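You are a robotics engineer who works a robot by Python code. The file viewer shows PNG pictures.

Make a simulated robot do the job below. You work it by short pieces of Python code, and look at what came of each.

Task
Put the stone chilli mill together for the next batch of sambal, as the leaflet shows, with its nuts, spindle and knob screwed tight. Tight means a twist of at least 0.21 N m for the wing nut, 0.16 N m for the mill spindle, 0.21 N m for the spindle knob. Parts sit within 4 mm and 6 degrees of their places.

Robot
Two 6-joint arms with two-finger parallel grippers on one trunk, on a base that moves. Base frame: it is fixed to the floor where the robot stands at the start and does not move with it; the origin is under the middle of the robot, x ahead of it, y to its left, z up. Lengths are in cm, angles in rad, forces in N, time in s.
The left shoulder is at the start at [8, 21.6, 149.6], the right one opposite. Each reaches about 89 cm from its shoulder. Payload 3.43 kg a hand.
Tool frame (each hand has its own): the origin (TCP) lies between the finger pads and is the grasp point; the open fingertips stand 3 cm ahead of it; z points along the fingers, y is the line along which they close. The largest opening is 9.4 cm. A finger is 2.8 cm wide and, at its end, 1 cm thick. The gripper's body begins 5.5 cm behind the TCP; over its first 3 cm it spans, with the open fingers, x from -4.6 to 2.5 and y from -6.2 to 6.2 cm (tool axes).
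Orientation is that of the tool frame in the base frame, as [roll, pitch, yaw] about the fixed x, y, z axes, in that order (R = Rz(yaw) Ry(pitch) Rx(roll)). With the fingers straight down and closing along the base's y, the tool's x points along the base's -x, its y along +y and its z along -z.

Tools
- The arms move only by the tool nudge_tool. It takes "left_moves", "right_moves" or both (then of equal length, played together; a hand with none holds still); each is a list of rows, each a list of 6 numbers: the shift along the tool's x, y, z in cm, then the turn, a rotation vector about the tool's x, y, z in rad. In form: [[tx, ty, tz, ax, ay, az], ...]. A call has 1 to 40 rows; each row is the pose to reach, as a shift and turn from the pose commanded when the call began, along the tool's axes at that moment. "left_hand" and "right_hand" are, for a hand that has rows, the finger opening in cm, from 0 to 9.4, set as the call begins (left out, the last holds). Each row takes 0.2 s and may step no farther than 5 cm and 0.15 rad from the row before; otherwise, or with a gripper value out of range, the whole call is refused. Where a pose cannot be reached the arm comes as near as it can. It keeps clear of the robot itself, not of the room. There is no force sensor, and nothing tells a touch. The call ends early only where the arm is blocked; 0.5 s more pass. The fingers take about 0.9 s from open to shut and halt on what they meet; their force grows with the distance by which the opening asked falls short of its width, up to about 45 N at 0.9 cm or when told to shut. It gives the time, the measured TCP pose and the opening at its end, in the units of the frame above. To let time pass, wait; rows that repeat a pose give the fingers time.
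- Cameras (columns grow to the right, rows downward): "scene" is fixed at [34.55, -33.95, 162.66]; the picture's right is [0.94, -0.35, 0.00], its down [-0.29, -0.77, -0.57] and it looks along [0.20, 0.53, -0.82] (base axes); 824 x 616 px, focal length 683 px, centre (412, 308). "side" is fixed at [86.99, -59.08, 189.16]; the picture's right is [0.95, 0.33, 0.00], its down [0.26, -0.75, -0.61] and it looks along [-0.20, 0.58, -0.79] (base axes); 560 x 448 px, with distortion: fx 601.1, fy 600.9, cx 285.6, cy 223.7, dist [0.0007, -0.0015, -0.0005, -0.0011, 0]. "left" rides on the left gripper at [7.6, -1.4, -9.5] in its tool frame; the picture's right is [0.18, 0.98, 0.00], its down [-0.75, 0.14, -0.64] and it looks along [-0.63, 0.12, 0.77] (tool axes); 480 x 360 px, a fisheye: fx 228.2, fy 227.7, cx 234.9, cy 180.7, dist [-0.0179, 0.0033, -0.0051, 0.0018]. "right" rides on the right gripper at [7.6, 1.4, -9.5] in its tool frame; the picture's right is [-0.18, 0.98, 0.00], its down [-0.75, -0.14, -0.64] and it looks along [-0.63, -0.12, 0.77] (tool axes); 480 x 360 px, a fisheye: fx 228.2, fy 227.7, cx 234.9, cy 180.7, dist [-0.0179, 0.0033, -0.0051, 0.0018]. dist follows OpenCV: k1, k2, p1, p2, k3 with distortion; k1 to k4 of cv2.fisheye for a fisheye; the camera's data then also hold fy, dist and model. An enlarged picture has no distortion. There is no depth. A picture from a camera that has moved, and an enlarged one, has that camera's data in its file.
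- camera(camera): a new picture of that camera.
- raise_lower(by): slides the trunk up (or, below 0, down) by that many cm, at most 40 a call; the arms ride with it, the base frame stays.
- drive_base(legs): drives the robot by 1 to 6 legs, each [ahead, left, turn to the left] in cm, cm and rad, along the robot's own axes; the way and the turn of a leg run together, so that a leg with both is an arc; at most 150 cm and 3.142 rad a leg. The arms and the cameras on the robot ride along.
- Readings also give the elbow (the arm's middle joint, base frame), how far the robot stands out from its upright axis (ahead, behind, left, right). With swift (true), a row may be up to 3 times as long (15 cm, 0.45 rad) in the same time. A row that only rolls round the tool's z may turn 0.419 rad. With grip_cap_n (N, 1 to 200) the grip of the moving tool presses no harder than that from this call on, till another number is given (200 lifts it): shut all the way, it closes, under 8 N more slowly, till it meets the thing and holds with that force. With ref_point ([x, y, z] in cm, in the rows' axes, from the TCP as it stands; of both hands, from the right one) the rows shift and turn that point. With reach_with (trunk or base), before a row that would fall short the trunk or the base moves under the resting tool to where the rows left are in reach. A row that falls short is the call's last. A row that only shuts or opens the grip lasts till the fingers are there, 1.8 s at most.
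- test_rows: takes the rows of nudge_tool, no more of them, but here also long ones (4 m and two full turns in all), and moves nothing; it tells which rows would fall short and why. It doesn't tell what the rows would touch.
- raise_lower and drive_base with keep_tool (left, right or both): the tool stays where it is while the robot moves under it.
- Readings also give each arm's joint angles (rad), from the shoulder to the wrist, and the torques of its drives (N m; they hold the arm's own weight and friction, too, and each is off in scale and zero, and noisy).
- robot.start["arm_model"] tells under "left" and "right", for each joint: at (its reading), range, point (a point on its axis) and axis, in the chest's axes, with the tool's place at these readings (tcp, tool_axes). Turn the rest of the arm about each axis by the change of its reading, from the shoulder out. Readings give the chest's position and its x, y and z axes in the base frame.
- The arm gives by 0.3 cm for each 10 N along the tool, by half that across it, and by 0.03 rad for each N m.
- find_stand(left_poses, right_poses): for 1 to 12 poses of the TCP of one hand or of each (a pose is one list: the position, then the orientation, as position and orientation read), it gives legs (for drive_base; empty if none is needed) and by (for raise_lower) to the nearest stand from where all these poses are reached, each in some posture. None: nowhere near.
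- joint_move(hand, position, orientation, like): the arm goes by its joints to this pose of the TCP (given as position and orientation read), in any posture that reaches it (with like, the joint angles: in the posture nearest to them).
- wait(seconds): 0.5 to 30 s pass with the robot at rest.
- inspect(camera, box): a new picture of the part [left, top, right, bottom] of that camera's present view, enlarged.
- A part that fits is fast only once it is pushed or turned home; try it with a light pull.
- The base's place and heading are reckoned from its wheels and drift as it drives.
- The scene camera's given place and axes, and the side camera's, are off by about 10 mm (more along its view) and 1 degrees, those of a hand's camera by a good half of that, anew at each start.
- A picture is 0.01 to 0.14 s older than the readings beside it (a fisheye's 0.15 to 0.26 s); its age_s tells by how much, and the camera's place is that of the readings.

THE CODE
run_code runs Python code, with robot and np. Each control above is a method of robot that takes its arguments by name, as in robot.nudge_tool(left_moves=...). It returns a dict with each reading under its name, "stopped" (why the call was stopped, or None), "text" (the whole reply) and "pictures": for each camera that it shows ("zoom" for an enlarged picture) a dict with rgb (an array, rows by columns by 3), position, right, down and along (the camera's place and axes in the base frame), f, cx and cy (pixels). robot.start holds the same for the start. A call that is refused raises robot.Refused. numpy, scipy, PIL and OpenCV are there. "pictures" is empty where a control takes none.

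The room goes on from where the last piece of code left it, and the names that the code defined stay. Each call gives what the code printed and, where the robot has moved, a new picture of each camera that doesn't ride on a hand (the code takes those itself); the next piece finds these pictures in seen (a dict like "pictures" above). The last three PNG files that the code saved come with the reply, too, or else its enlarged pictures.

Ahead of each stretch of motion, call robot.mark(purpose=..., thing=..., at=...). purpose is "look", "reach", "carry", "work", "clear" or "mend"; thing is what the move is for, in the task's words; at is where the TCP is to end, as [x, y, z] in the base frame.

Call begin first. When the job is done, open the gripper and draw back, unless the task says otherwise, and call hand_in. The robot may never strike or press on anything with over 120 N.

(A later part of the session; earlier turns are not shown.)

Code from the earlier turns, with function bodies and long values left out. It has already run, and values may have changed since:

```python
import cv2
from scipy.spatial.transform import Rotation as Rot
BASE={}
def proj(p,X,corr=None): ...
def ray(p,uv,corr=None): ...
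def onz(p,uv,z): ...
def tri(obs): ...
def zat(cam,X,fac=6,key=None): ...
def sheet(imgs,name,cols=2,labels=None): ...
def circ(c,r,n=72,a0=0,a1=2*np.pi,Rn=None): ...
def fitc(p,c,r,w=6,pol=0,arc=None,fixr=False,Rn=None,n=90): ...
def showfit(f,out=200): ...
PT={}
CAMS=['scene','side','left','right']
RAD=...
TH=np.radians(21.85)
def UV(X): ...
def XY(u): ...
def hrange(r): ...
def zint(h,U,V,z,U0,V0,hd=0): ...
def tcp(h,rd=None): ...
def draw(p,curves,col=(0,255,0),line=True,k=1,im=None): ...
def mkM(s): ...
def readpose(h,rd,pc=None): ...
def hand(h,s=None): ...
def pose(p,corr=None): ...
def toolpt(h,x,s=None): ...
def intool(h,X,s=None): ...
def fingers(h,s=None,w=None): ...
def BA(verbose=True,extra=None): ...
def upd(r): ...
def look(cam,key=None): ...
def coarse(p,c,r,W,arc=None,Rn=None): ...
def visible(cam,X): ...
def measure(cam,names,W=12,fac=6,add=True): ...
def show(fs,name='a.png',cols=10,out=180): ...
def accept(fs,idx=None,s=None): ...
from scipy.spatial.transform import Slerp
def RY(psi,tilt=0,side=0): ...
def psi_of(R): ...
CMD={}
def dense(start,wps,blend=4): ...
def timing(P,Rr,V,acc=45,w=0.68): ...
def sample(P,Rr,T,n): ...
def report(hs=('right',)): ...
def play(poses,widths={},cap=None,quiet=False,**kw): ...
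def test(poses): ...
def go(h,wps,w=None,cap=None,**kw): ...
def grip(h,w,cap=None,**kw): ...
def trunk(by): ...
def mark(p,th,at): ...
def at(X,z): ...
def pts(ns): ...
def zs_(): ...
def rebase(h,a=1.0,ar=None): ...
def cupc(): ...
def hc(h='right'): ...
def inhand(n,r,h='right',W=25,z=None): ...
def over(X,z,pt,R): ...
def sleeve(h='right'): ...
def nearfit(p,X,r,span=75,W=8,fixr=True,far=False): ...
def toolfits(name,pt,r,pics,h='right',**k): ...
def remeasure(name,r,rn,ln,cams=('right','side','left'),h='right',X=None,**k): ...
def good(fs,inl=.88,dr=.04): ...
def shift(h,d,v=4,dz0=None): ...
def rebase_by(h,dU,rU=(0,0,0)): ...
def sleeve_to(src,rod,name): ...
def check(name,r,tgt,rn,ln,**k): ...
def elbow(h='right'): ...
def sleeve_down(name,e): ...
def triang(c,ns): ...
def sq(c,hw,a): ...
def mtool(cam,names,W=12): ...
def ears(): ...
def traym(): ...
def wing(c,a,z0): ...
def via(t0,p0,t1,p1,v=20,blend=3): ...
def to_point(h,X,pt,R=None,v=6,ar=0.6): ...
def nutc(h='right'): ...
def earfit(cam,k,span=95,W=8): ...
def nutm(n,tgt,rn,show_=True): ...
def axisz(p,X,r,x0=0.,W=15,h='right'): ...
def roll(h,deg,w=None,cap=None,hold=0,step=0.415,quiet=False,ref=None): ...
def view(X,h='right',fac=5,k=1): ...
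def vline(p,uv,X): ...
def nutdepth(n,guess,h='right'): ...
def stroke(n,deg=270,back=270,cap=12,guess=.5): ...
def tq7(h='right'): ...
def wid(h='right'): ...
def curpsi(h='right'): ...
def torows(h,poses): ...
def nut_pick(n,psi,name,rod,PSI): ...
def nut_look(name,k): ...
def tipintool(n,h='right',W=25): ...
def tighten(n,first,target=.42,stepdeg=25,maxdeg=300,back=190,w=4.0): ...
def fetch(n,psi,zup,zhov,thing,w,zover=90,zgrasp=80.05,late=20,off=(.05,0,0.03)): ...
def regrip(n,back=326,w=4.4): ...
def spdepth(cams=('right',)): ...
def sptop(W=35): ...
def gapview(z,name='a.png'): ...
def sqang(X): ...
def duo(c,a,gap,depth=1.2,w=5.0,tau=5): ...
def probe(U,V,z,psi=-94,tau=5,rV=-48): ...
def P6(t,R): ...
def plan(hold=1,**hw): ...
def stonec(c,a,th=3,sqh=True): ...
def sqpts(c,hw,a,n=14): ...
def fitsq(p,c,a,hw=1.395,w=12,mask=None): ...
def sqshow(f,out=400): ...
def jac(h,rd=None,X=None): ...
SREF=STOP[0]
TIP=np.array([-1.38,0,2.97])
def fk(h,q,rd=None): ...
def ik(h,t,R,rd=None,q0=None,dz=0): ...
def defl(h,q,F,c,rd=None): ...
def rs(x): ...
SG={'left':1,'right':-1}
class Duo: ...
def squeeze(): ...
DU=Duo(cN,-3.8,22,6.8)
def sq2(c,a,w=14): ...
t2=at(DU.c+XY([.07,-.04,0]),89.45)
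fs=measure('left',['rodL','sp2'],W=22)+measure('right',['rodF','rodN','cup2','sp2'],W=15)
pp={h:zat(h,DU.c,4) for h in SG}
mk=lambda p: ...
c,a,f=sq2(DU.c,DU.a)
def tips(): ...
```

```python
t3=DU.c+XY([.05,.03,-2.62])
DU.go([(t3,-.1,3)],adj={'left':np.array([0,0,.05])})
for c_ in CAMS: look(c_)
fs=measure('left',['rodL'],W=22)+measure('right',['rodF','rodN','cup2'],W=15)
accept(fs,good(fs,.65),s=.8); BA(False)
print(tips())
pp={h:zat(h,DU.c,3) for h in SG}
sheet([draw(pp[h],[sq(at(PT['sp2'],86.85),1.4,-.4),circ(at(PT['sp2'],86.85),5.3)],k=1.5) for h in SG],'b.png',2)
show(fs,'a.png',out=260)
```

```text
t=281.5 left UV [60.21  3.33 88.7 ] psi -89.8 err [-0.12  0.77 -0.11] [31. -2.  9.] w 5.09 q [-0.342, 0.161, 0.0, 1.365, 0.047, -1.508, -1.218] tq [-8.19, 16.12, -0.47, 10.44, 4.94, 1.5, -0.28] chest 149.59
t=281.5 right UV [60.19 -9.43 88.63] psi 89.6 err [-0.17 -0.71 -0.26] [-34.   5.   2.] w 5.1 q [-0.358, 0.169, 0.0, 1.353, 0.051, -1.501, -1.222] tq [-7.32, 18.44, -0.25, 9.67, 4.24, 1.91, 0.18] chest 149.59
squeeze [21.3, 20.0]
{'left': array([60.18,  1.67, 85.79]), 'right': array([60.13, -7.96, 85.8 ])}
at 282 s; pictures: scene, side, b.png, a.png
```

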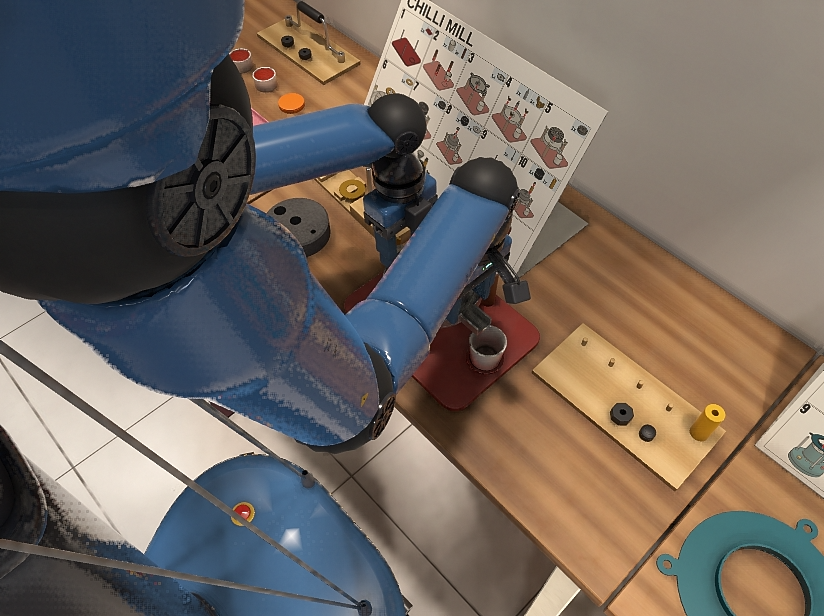

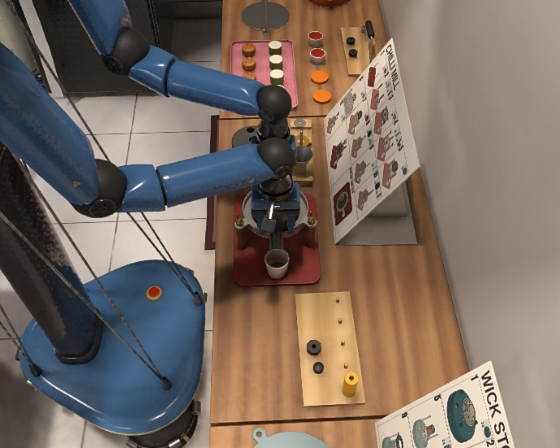

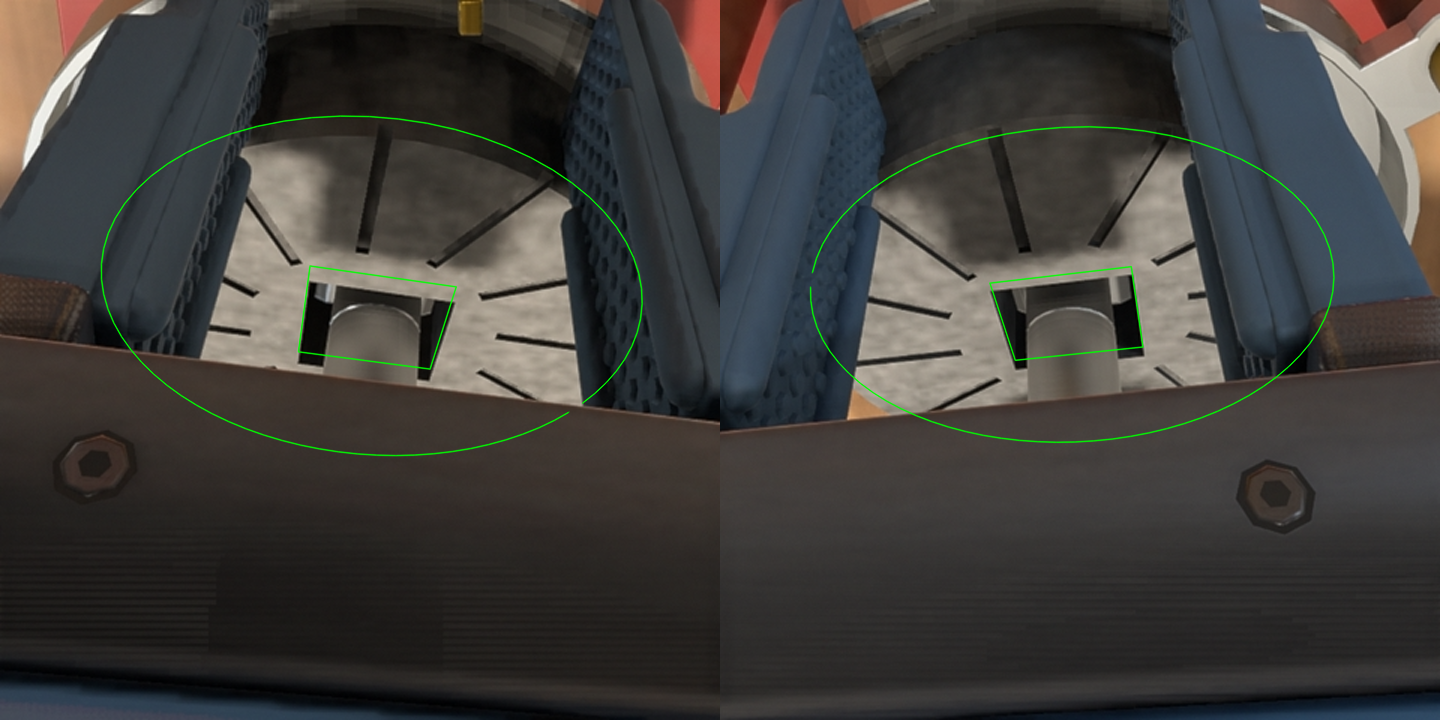

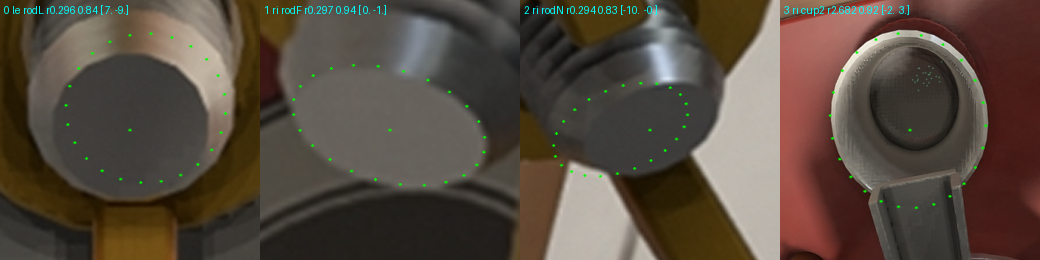

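```python
c,a,f=sq2(at(PT['sp2'],87.1),-.4)
pts(['bw','sw','pin','fun','uc','knob','yel'])
ims=[zat('scene',(PT['bw']+PT['sw'])/2,6),zat('scene',at(PT['pin'],81)*.5+at(PT['fun'],81)*.5,6),zat('side',at(PT['bw'],79),6),zat('scene',PT['uc'],6)]
sheet(ims,'a.png',2)
b=BASE['left']; th,Rh=hand('left')
for uv in [(130/1.6,340/1.6),(592/1.6,396/1.6),(88/1.6,425/1.6),(612/1.6,470/1.6),(180/1.6,333/1.6),(533/1.6,380/1.6)]:
    t,d=ray(b,np.array(uv)); t=(t-th)@Rh; d=d[0]@Rh
    print(np.round(uv), 'z=-5.5:',(t+d*(-5.5-t[2])/d[2]).round(2),'x=2.5:',(t+d*(2.5-t[0])/d[0]).round(2),'x=1.4',(t+d*(1.4-t[0])/d[0]).round(2))
```

```text
hole [60.182 -3.156 87.129] a [np.float64(-0.61), np.float64(-0.53)] inl [np.float64(0.73), np.float64(0.79)] diff [ 0.038 -0.009  0.   ]
bw UV [67.638 25.173 77.804] [0.031 0.032 0.044]
sw UV [67.759 32.169 77.876] [0.031 0.038 0.046]
pin UV [67.342 19.669 86.668] [0.027 0.031 0.04 ]
fun UV [66.923 13.805 84.778] [0.028 0.068 0.075]
uc UV [55.126 24.712 79.356] [0.025 0.024 0.03 ]
knob UV [ 66.901 -33.918  78.848] [0.025 0.023 0.034]
yel UV [ 73.133 -42.756  83.108] [0.027 0.027 0.033]
[ 81. 212.] z=-5.5: [ 2.32 -4.68 -5.5 ] x=2.5: [ 2.5  -4.55 -5.63] x=1.4 [ 1.4  -5.35 -4.84]
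[370. 248.] z=-5.5: [ 2.37  4.81 -5.5 ] x=2.5: [ 2.5   4.67 -5.59] x=1.4 [ 1.4  5.9 -4.8]
[ 55. 266.] z=-5.5: [-3.29 -8.75 -5.5 ] x=2.5: [ 2.5  -4.54 -7.48] x=1.4 [ 1.4  -5.34 -7.11]
[382. 294.] z=-5.5: [-2.63 10.1  -5.5 ] x=2.5: [ 2.5   4.51 -7.37] x=1.4 [ 1.4   5.71 -6.97]
[112. 208.] z=-5.5: [ 2.86 -3.44 -5.5 ] x=2.5: [ 2.5  -3.63 -5.22] x=1.4 [ 1.4  -4.23 -4.34]
[333. 238.] z=-5.5: [ 2.85  2.89 -5.5 ] x=2.5: [ 2.5   3.18 -5.22] x=1.4 [ 1.4   4.08 -4.35]
at 282 s; pictures: a.png
```

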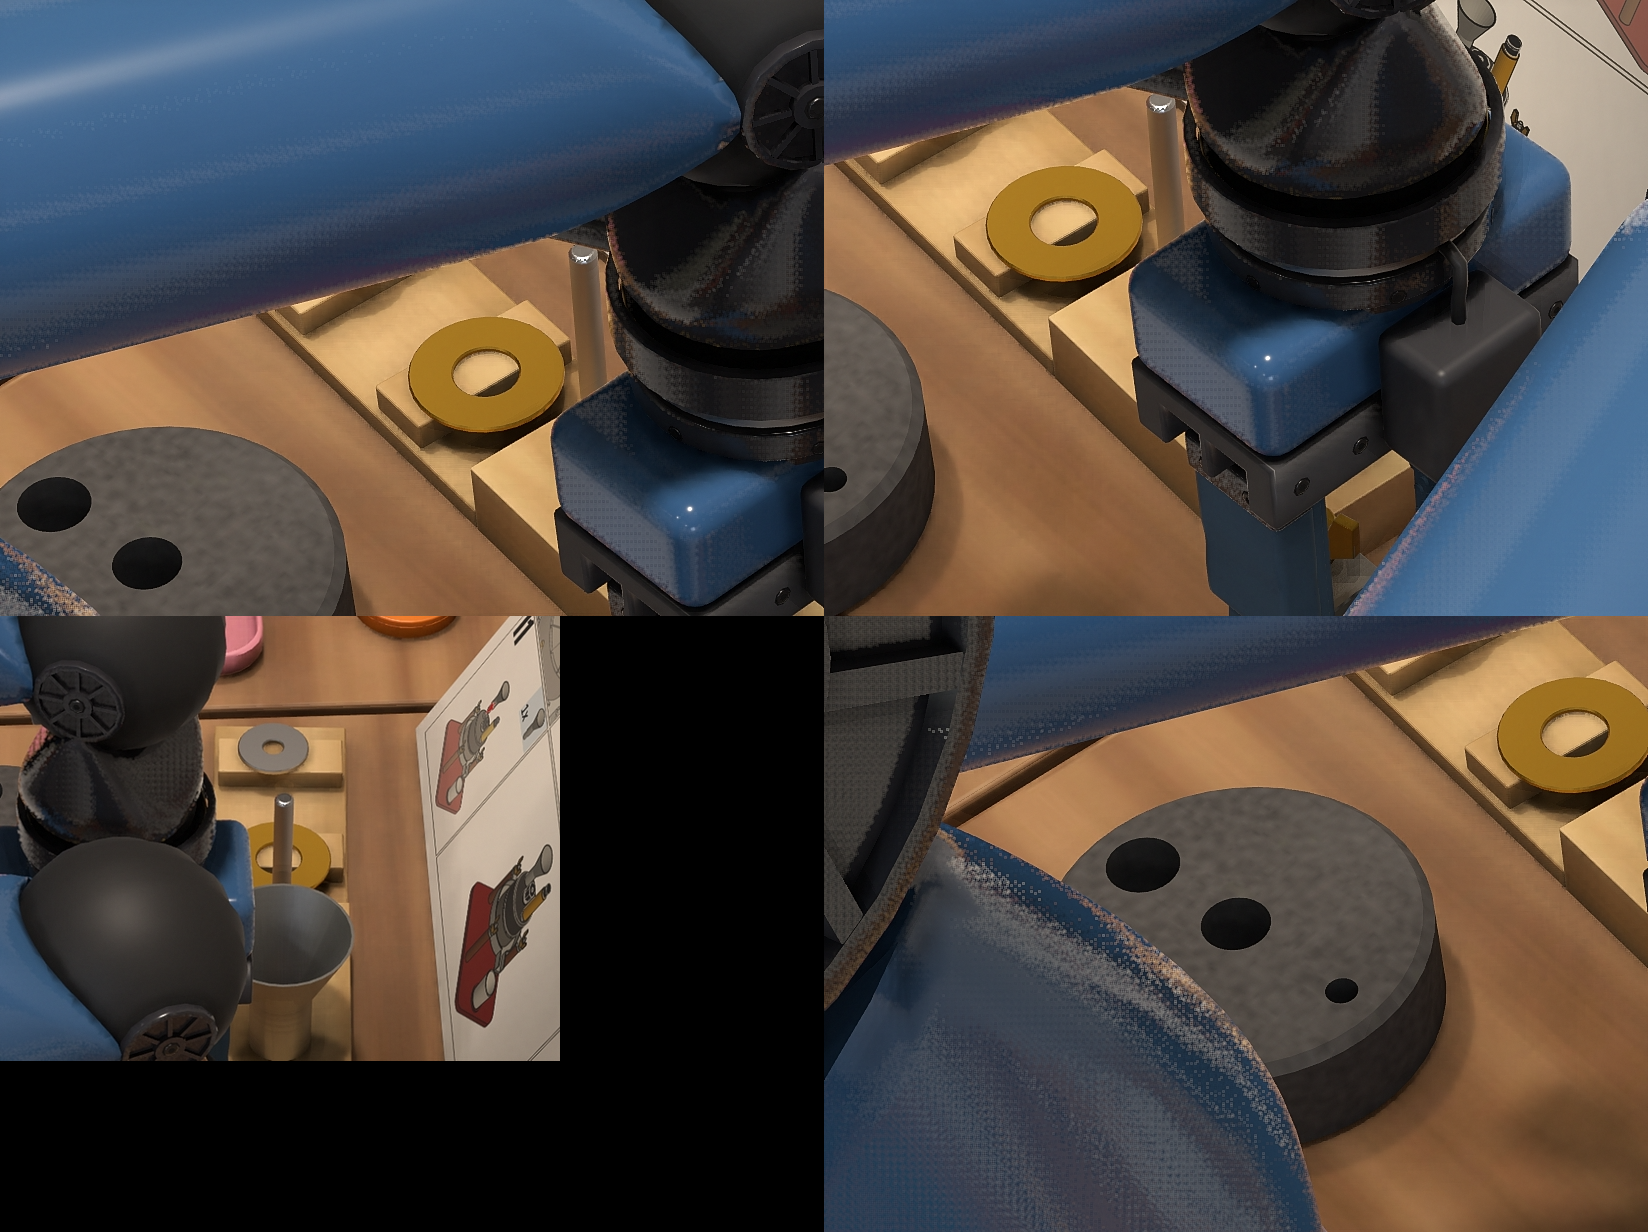

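```python
p=ims[0]
print('block corner',UV(onz(p,[472,470],78.3)),'strip',[UV(onz(p,u,77.6)).round(2) for u in ([377,386],[420,428],[570,342],[525,301])])
RAD['bwo']=2.1
f=fitc(p,PT['bw'],2.1,w=8); print(UV(f['c']),f['r'],f['inl'])
def outw(h,d,dz=0):
    t,R=CMD[h]; return t+DU.Q(DU.a)@[0,SG[h]*d,0]+[0,0,dz]
gB=at(PT['bw'],80.35)
RB=RY(0,0,2)
print('tool z',UV(RB[:,2]))
if UV(RB[:,2])[1]>0: RB=RY(0,0,-2)
print('tool z',UV(RB[:,2]))
BWP=np.array([0,0,2.55])
hov=over(PT['bw'],77.7+12,BWP,RB)-RB[:,2]*0+XY([0,.35,0])
Rl=RY(-90,5); Rr_=RY(90,5)
wl=[(outw('left',1.6,-.05),Rl,2.2,.4),(outw('left',2.2,6.5),Rl,14,3),(hov,RB,20)]
wr=[(outw('right',1.6,-.05),Rr_,2.2,.4),(outw('right',2.4,6.5),Rr_,14,3),(XY([58,-19,103]),Rr_,16)]
ps=plan(left=wl,right=wr); print(len(ps['left']),test(ps))
for l,r in zip(ps['left'],ps['right']): print(UV(l[0]).round(1),round(psi_of(l[1])),UV(r[0]).round(1))
```

```text
block corner [64.553 22.061 78.3  ] strip [array([65.05, 27.09, 77.6 ]), array([64.9 , 24.92, 77.6 ]), array([70.35, 24.57, 77.6 ]), array([70.48, 26.79, 77.6 ])]
[67.591 25.097 77.804] 2.321337186862579 0.9111111111111111
tool z [-0.    -0.035 -0.999]
tool z [-0.    -0.035 -0.999]
20 every row is in reach
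[60.3  2.9 88.8] -90 [60.4 -8.9 88.9]
[60.3  3.4 88.8] -90 [60.4 -9.1 88.9]
[60.3  3.8 88.8] -90 [60.4 -9.4 88.9]
[60.3  4.3 89.9] -90 [60.4 -9.6 88.9]
[60.3  4.5 92.5] -90 [60.4 -9.8 88.9]
[60.8  6.  94.8] -89 [ 60.4 -10.2  88.9]
[61.1  6.8 94.9] -82 [ 60.4 -10.4  89.7]
[61.6  8.4 94.8] -74 [ 60.4 -10.6  91. ]
[62.2 10.1 94.5] -67 [ 60.4 -10.8  92.5]
[62.8 11.9 94.3] -59 [ 60.3 -11.1  94. ]
[63.4 13.6 94. ] -52 [ 60.2 -11.7  95.4]
[64.  15.4 93.7] -44 [ 59.9 -12.6  96.8]
[64.7 17.1 93.5] -37 [ 59.6 -13.8  98. ]
[65.3 18.9 93.2] -29 [ 59.2 -15.   99.1]
[65.9 20.6 93. ] -21 [ 58.8 -16.2 100.3]
[66.5 22.4 92.7] -14 [ 58.5 -17.4 101.4]
[67.1 24.1 92.5] -7 [ 58.2 -18.3 102.3]
[67.5 25.2 92.3] -2 [ 58.1 -18.8 102.8]
[67.6 25.6 92.2] 0 [ 58. -19. 103.]
[67.6 25.6 92.2] 0 [ 58. -19. 103.]
at 282 s; pictures: scene, side
```

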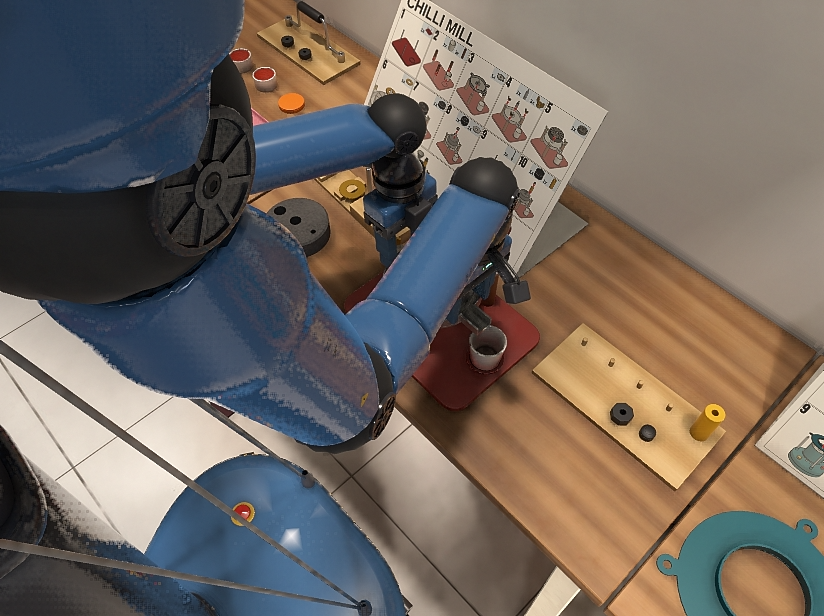

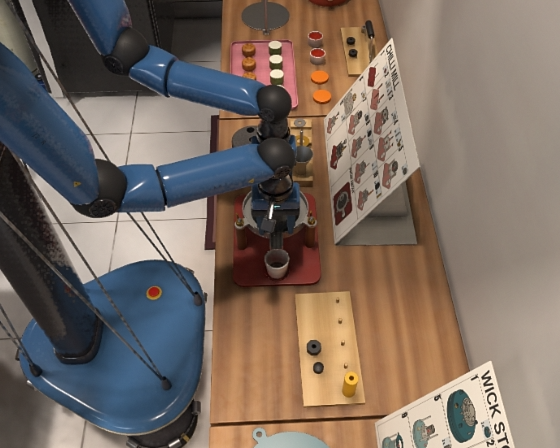

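```python
def release(extra,RR,gap=1.55,n=4,dz=-.05):
    ps={}; save=dict(CMD)
    for h in SG:
        t,R=CMD[h]; sl=Slerp([0,1],Rot.from_matrix([R,RR[h]]))
        ps[h]=[(outw(h,gap*u,dz*u),sl(u).as_matrix()) for u in np.array([.2,.43,.68,1])]
    for h in SG: CMD[h]=ps[h][-1]
    try: p2=plan(**extra)
    finally: CMD.update(save)
    return {h:ps[h]+p2[h] for h in SG}
hov=XY([67.6,25.6,92.0])
ex=dict(left=[(outw('left',2.2,6.5),Rl,14,3),(hov,RY(0),20)],right=[(outw('right',2.4,6.5),Rr_,14,3),(XY([58,-19,103]),Rr_,16)])
ps=release(ex,{'left':Rl,'right':Rr_}); print(len(ps['left']),test(ps))
mark('clear','lower stone',outw('right',2.4,6.5))
cut=7
play({h:v[:] for h,v in ps.items()})
mark('reach','brass washer',gB)
for c_ in CAMS: look(c_)
sheet([draw(BASE[h],fingers(h),k=1.6) for h in SG]+[zat('left',PT['bw'],3),zat('side',at(PT['sp2'],87),6)],'a.png',2)
```

```text
21 every row is in reach
t=286.0 left UV [67.42 25.57 92.26] psi -0.0 err [-0.18 -0.03  0.26] [-2. -1. -1.] w 4.96 q [0.164, 0.305, 0.0, 1.276, 0.002, -1.58, -0.155] tq [-0.6, 13.64, -0.23, 8.14, 0.08, 0.11, -0.08] chest 149.46
t=286.0 right UV [ 57.91 -18.95 103.09] psi 90.1 err [-0.09  0.05  0.09] [-0. -4.  1.] w 5.03 q [-0.115, 0.075, 0.0, 1.923, 0.094, -1.986, -1.428] tq [-0.23, 10.47, -0.52, 7.06, -0.07, -0.19, 0.13] chest 149.46
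at 286 s; pictures: scene, side, a.png
```

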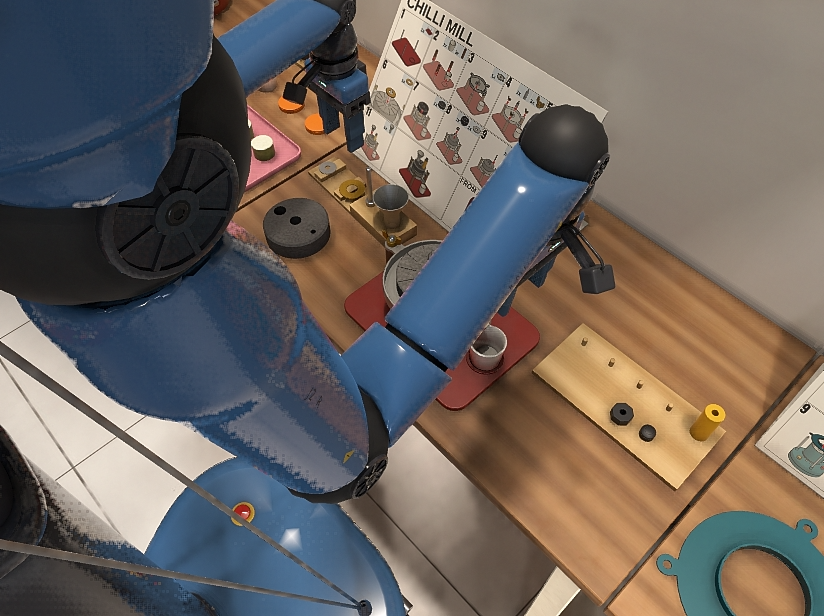

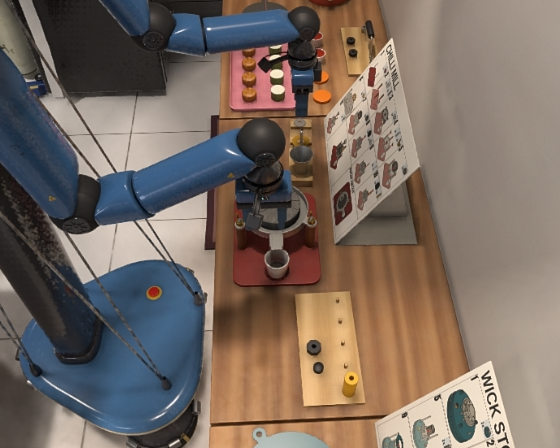

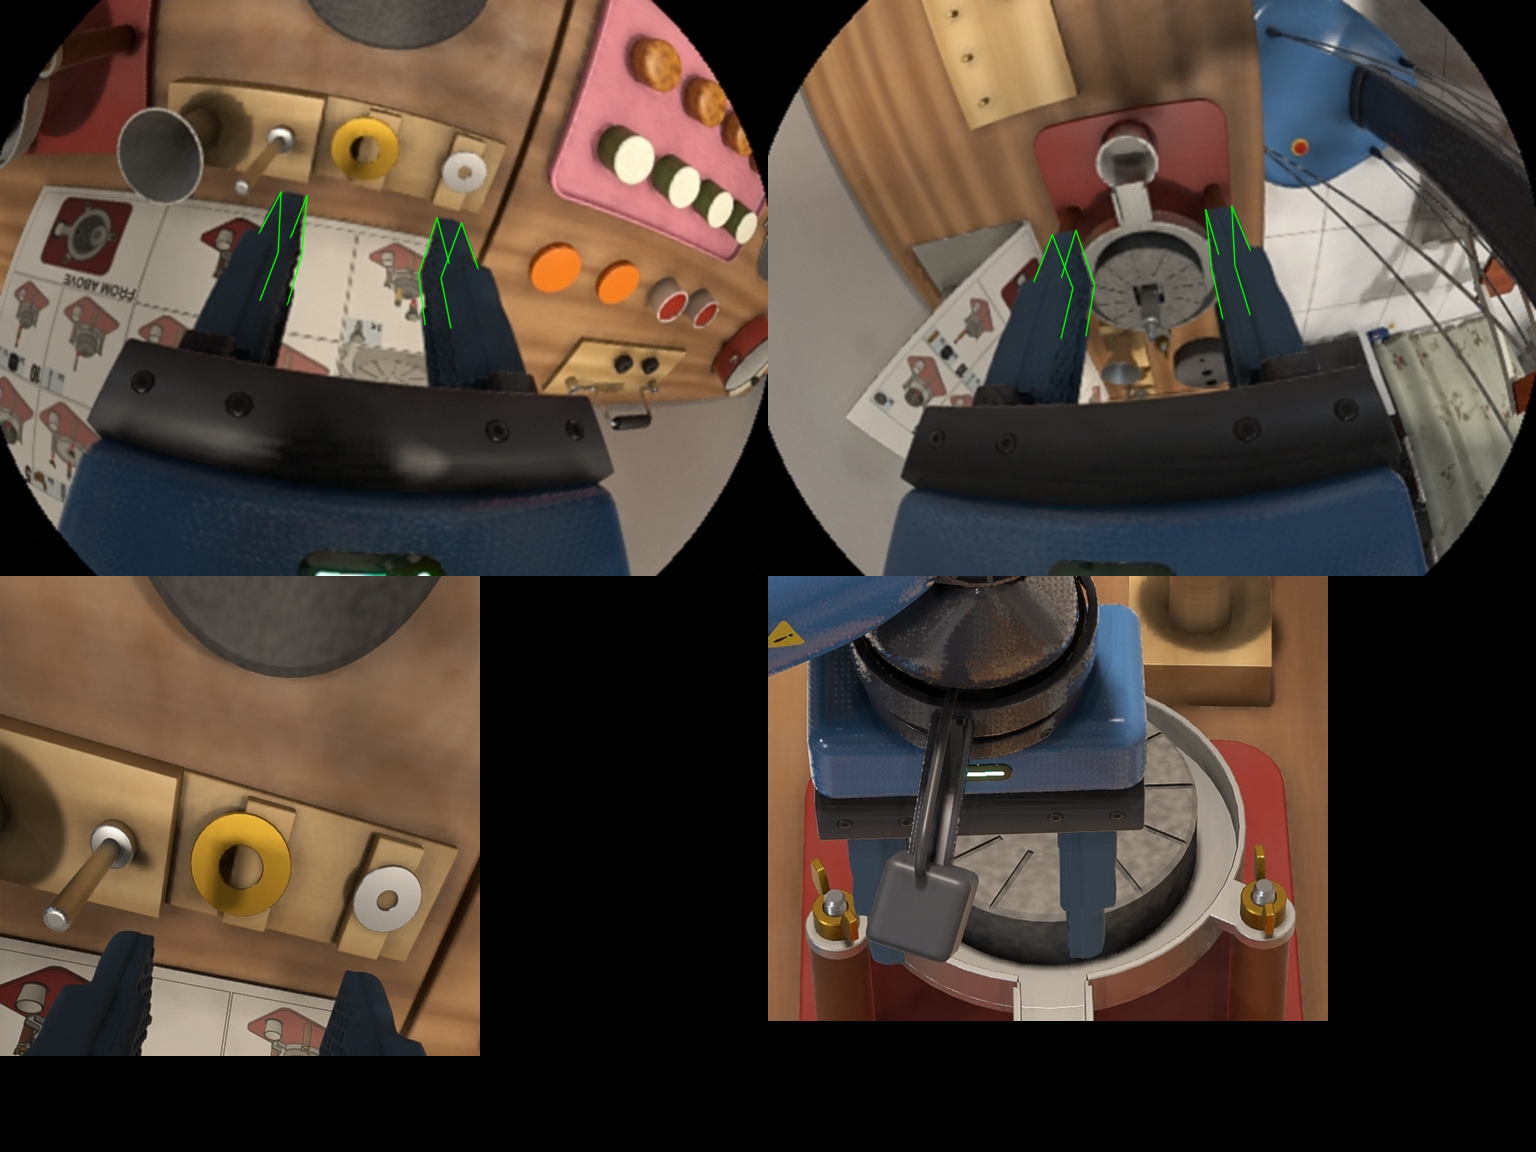

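```python
fs=measure('left',['bw','sw','pin','fun'],W=15)+measure('right',['sp2','cup2','rodL'],W=15)+measure('scene',['bw','sw','pin','fun','uc','feed','small'],W=10)
show(fs,'b.png',cols=7,out=200)
pA=zat('left',at((PT['bw']*.75+PT['pin']*.25),78),6); pB=zat('scene',at((PT['bw']*.75+PT['pin']*.25),78),6); pC=zat('side',at(PT['bw'],78),6); pD=zat('right',at(PT['sp2'],87.5),4)
sheet([cv2.resize(pA['rgb'],None,fx=2,fy=2,interpolation=cv2.INTER_CUBIC),pB,draw(pD,[sq(at(PT['sp2'],87.1),1.4,-.4),circ(at(PT['sp2'],87.1),5.3)],k=2),cv2.resize(pC['rgb'],None,fx=1.7,fy=1.7,interpolation=cv2.INTER_CUBIC)],'a.png',2)
```

```text
at 286 s; pictures: b.png, a.png
```

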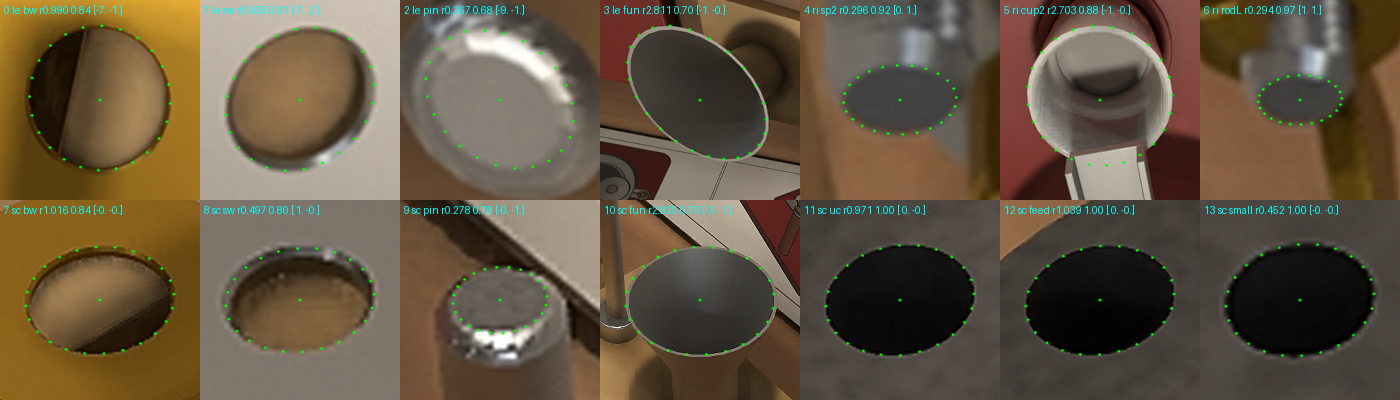

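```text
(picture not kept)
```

```python
accept(fs,[0,1,4,5,6,11,12,13],s=.7); accept(fs,[3],s=2); BA(False); hc('left'); hc('right')
for n,a_,b_ in [('block',(336,176),(370,386)),('s n-',(645,264),(317,342)),('s n+',(854,322),(275,304)),('s f-',(532,793),(468,257)),('s f+',(713,837),(425,216))]:
    X,e=tri([(pA,np.array(a_)/2),(pB,np.array(b_)+.5)]); print(n,UV(X).round(2),e.round(2))
print('block far',UV(onz(pA,np.array([257,776])/2,78.35)))
print('base near edge bottom',UV(onz(pB,[122,200],75.85)),'top',UV(vline(pB,[121,181],onz(pB,[122,200],75.85))))
print('strip bottom corner',UV(vline(pB,[318,363],tri([(pA,np.array([645,264])/2),(pB,np.array([317.5,342.5]))])[0])))
f=fitc(pA,PT['bw'],2.28,w=5); print(UV(f['c']),f['r'],f['inl']); pts(['bw','sw','pin'])
fq=fitsq(pD,at(PT['sp2'],87.0),-.4); print('stone hole at 87.0',UV(fq['c']),fq['a'],fq['inl'])
for z in (86.85,86.95,87.05):
    g=fitc(pD,at(PT['sp2'],z),5.3,w=3); print(z,UV(g['c']),g['r'],g['inl'])
sheet([showfit(f,500),showfit(g,500)],'a.png',2)
```

```text
hand-cmd left [-0.173 -0.034  0.21 ] [-1.5 -0.1 -0.2]
hand-cmd right [-0.137 -0.018 -0.089] [-0.4 -1.6  0.8]
block [64.54 22.   78.29] [0. 0.]
s n- [64.89 24.96 77.58] [0.02 0.02]
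s n+ [65.04 27.1  77.44] [0.02 0.02]
s f- [70.47 24.66 77.45] [0.03 0.03]
s f+ [70.6  26.79 77.5 ] [0.01 0.01]
block far [70.496 21.66  78.35 ]
base near edge bottom [65.29  35.044 75.85 ] top [65.352 35.007 76.625]
strip bottom corner [64.855 24.981 76.745]
[67.661 25.137 77.808] 2.258644284952763 0.9555555555555556
bw UV [67.624 25.158 77.808] [0.029 0.029 0.043]
sw UV [67.77  32.154 77.89 ] [0.03  0.036 0.045]
pin UV [67.347 19.664 86.668] [0.026 0.03  0.04 ]
stone hole at 87.0 [60.246 -3.16  87.   ] -0.05144526357040528 0.8035714285714286
86.85 [60.274 -2.987 86.85 ] 5.325109097167079 0.7444444444444445
86.95 [60.259 -3.083 86.95 ] 5.305298727494422 0.7222222222222222
87.05 [60.243 -3.184 87.05 ] 5.283461153382171 0.7222222222222222
at 286 s; pictures: a.png
```

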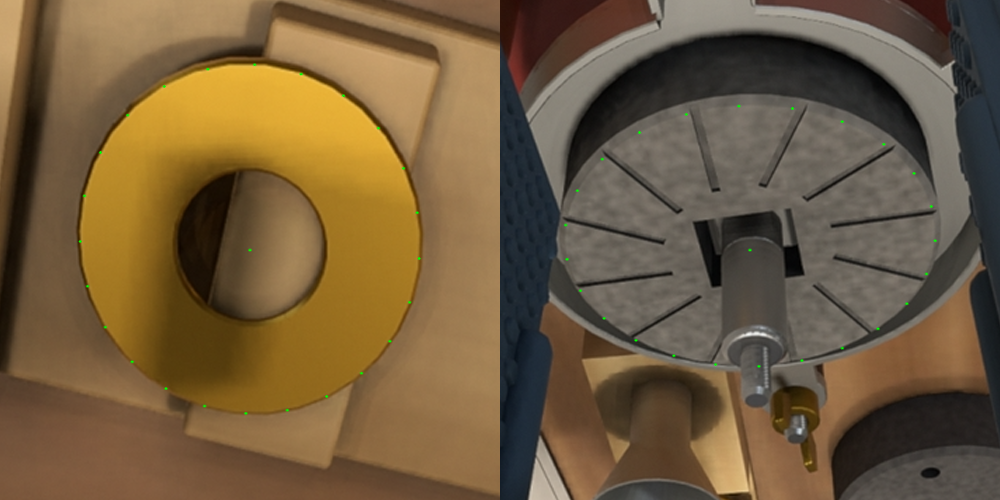

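```python
aH=-3.2; QH=Rot.from_euler('z',TH+np.radians(aH)).as_matrix(); RH=RY(aH)
bw0=PT['bw'].copy()
def HP(u,v,z): return at(bw0+QH@[u,v,0],z)
print('block edge in holder frame',(XY([64.54,22.0,78.3])-bw0)@QH,(XY([70.5,21.66,78.3])-bw0)@QH)
rebase('left',.8)
mark('reach','brass washer',HP(.2,.68,80.33))
trunk(-6)
ps=plan(left=[(HP(-3.1,.68,81.9),RH,10)]); print(test(ps)); play(ps,{'left':5.6})
look('left'); fs=measure('left',['bw','sw','pin'],W=15); show(fs,'b.png',out=250)
pA=zat('left',HP(-2,-2,78),3); look('scene'); pB=zat('scene',HP(-2,0,79),6)
sheet([draw(BASE['left'],fingers('left'),k=1.7),draw(pA,fingers('left'),k=1.5),draw(pB,fingers('left'))],'a.png',2)
```

```text
block edge in holder frame [-2.903 -3.325  0.492] [ 3.067 -3.332  0.492]
t=287.3 left UV [67.39 25.5  86.23] psi -0.0 err [-0.07 -0.07  0.06] [-1.  1. -1.] w 4.96 q [0.164, 0.305, 0.0, 1.278, 0.002, -1.581, -0.155] tq [0.08, 14.45, -0.48, 7.7, 0.15, 0.15, -0.06] chest 143.43
t=287.3 right UV [ 58.07 -18.98  97.  ] psi 90.1 err [0.07 0.02 0.  ] [-0. -4.  1.] w 5.03 q [-0.117, 0.075, 0.0, 1.923, 0.094, -1.986, -1.428] tq [0.29, 9.58, 0.04, 6.82, -0.01, -0.01, 0.06] chest 143.43
every row is in reach
t=288.7 left UV [64.48 25.94 82.01] psi -2.9 err [-0.09 -0.07  0.11] [ 5. -5.  5.] w 5.58 q [0.182, 0.234, 0.0, 1.243, -0.003, -1.47, -0.222] tq [0.6, 12.09, 0.41, 7.05, 0.05, 0.09, -0.08] chest 143.43
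at 289 s; pictures: scene, side, b.png, a.png
```

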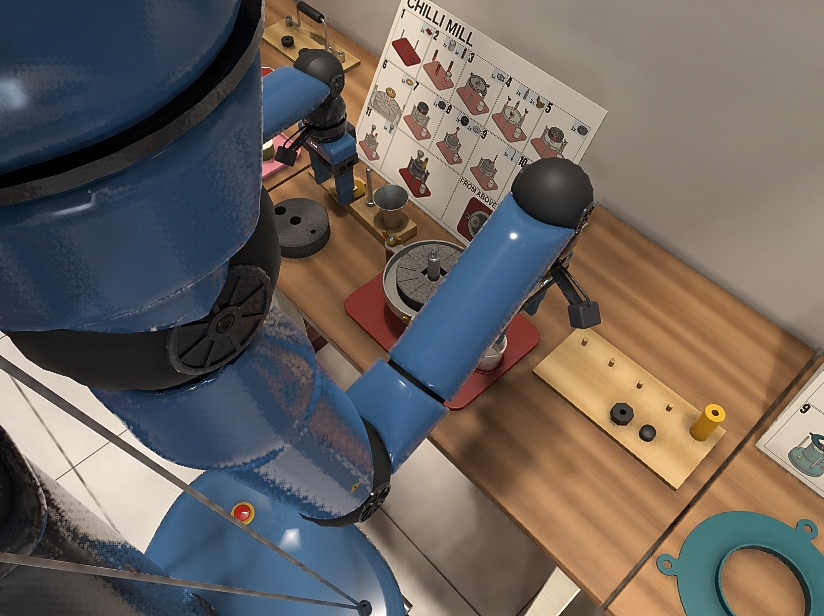

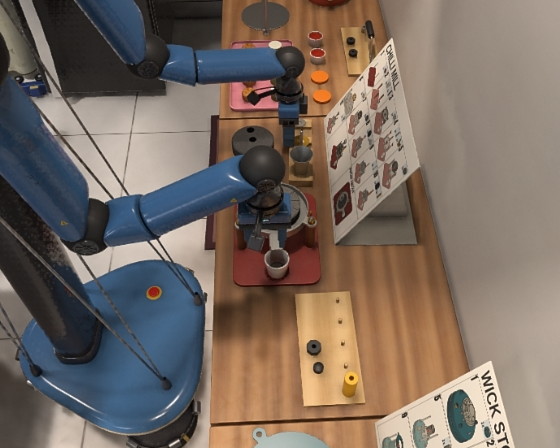

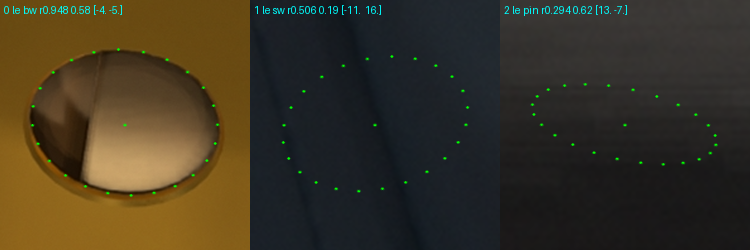

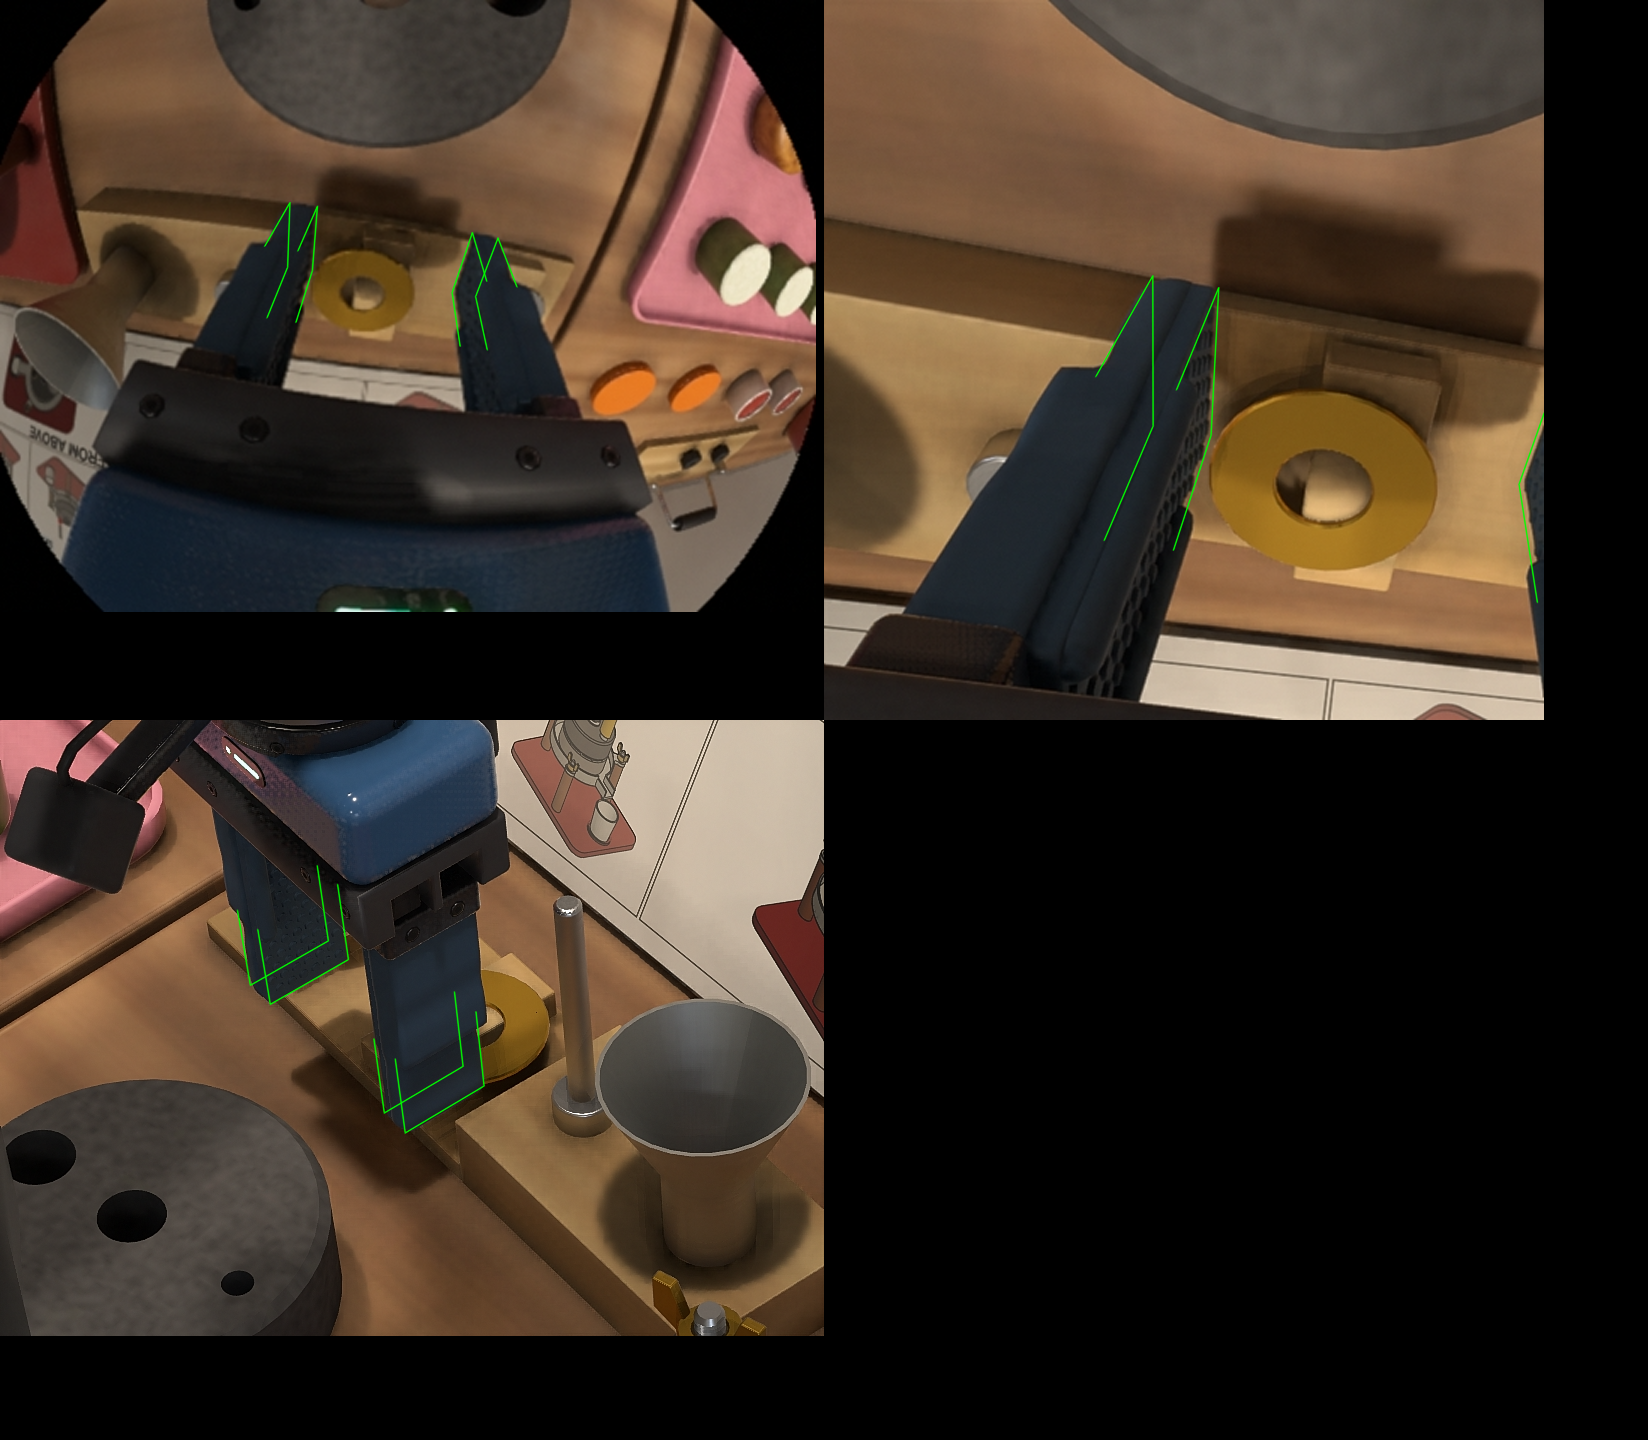

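```python
pZ=zat('left',PT['bw'],6); f=fitc(pZ,PT['bw'],2.26,w=8); f['n']='bw'; f['d']=f['uv']-proj(pZ,PT['bw'])[0]; print(f['d'],f['r'],f['inl'])
g=fitc(pZ,PT['bw'],1.04,w=4); print(g['uv']-proj(pZ,PT['bw'])[0],g['r'],g['inl'])
PT.setdefault('uc',None)
pU=zat('left',at(PT['uc'],79.36)+XY([4.5,0,0]),3)
u=nearfit(pU,PT['uc'],5.2,span=40,W=5,far=False); 
accept([f],s=.7); BA(False); hc('left')
t,R=hand('left'); print('tips in holder frame',[((toolpt('left',[x,y,3])-bw0)@QH).round(2) for x,y in((-1.4,-2.8),(-1.4,-3.8),(1.4,-3.8),(-1.4,2.8))], toolpt('left',[0,0,3])[2])
sheet([showfit(f,500),showfit(g,500),draw(pU,[circ(PT['uc'],5.2),circ(PT['uc']-[0,0,.3],5.5)])],'a.png',3)
```

```text
[-4.368 -2.479] 2.291242098175728 0.8888888888888888
[-4.544  0.554] 1.0245110493116696 0.7222222222222222
hand-cmd left [-0.091 -0.035  0.122] [ 5.7 -4.9  3.4]
tips in holder frame [array([-1.77, -2.14,  1.2 ]), array([-1.76, -3.14,  1.2 ]), array([-4.56, -3.15,  1.18]), array([-1.78,  3.46,  1.24])] 79.02166501454143
at 289 s; pictures: a.png
```

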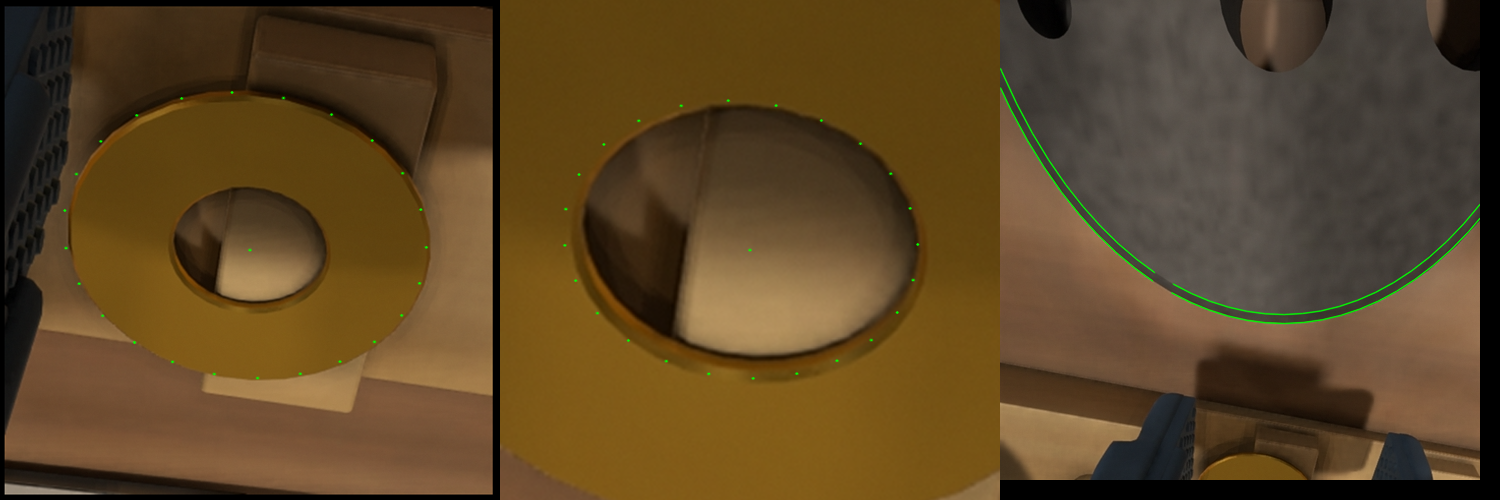

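```python
t,R=CMD['left']; R2=Rot.from_rotvec(XY([-3,3,-2])/1000).as_matrix()@R
ps=plan(left=[(t+QH@[0.15,.04,-1.66],R2,5,.6),(t+QH@[3.4,.05,-1.68],R2,4)]); print(len(ps['left']),test(ps)); play(ps)
grip('left',0)
look('left'); look('scene')
pZ=zat('left',HP(.3,.68,77.8),4); pB=zat('scene',HP(0,0,79),6)
sheet([cv2.resize(pZ['rgb'],None,fx=1.7,fy=1.7),pB],'a.png',2)
```

```text
7 every row is in reach
t=290.3 left UV [67.92 25.95 80.28] psi -3.0 err [-0.05  0.08  0.06] [ 2. -2.  6.] w 5.58 q [0.169, 0.37, 0.0, 0.99, 0.002, -1.361, -0.211] tq [0.16, 14.98, -0.46, 6.98, 0.14, 0.14, -0.08] chest 143.43
t=291.5 left UV [67.92 25.89 80.29] psi -3.0 err [-0.05  0.02  0.07] [ 2. -2.  6.] w 4.37 q [0.169, 0.37, 0.0, 0.99, 0.002, -1.361, -0.209] tq [-0.24, 13.67, -0.41, 7.86, 0.09, 0.12, -0.07] chest 143.43
at 292 s; pictures: scene, side, a.png
```

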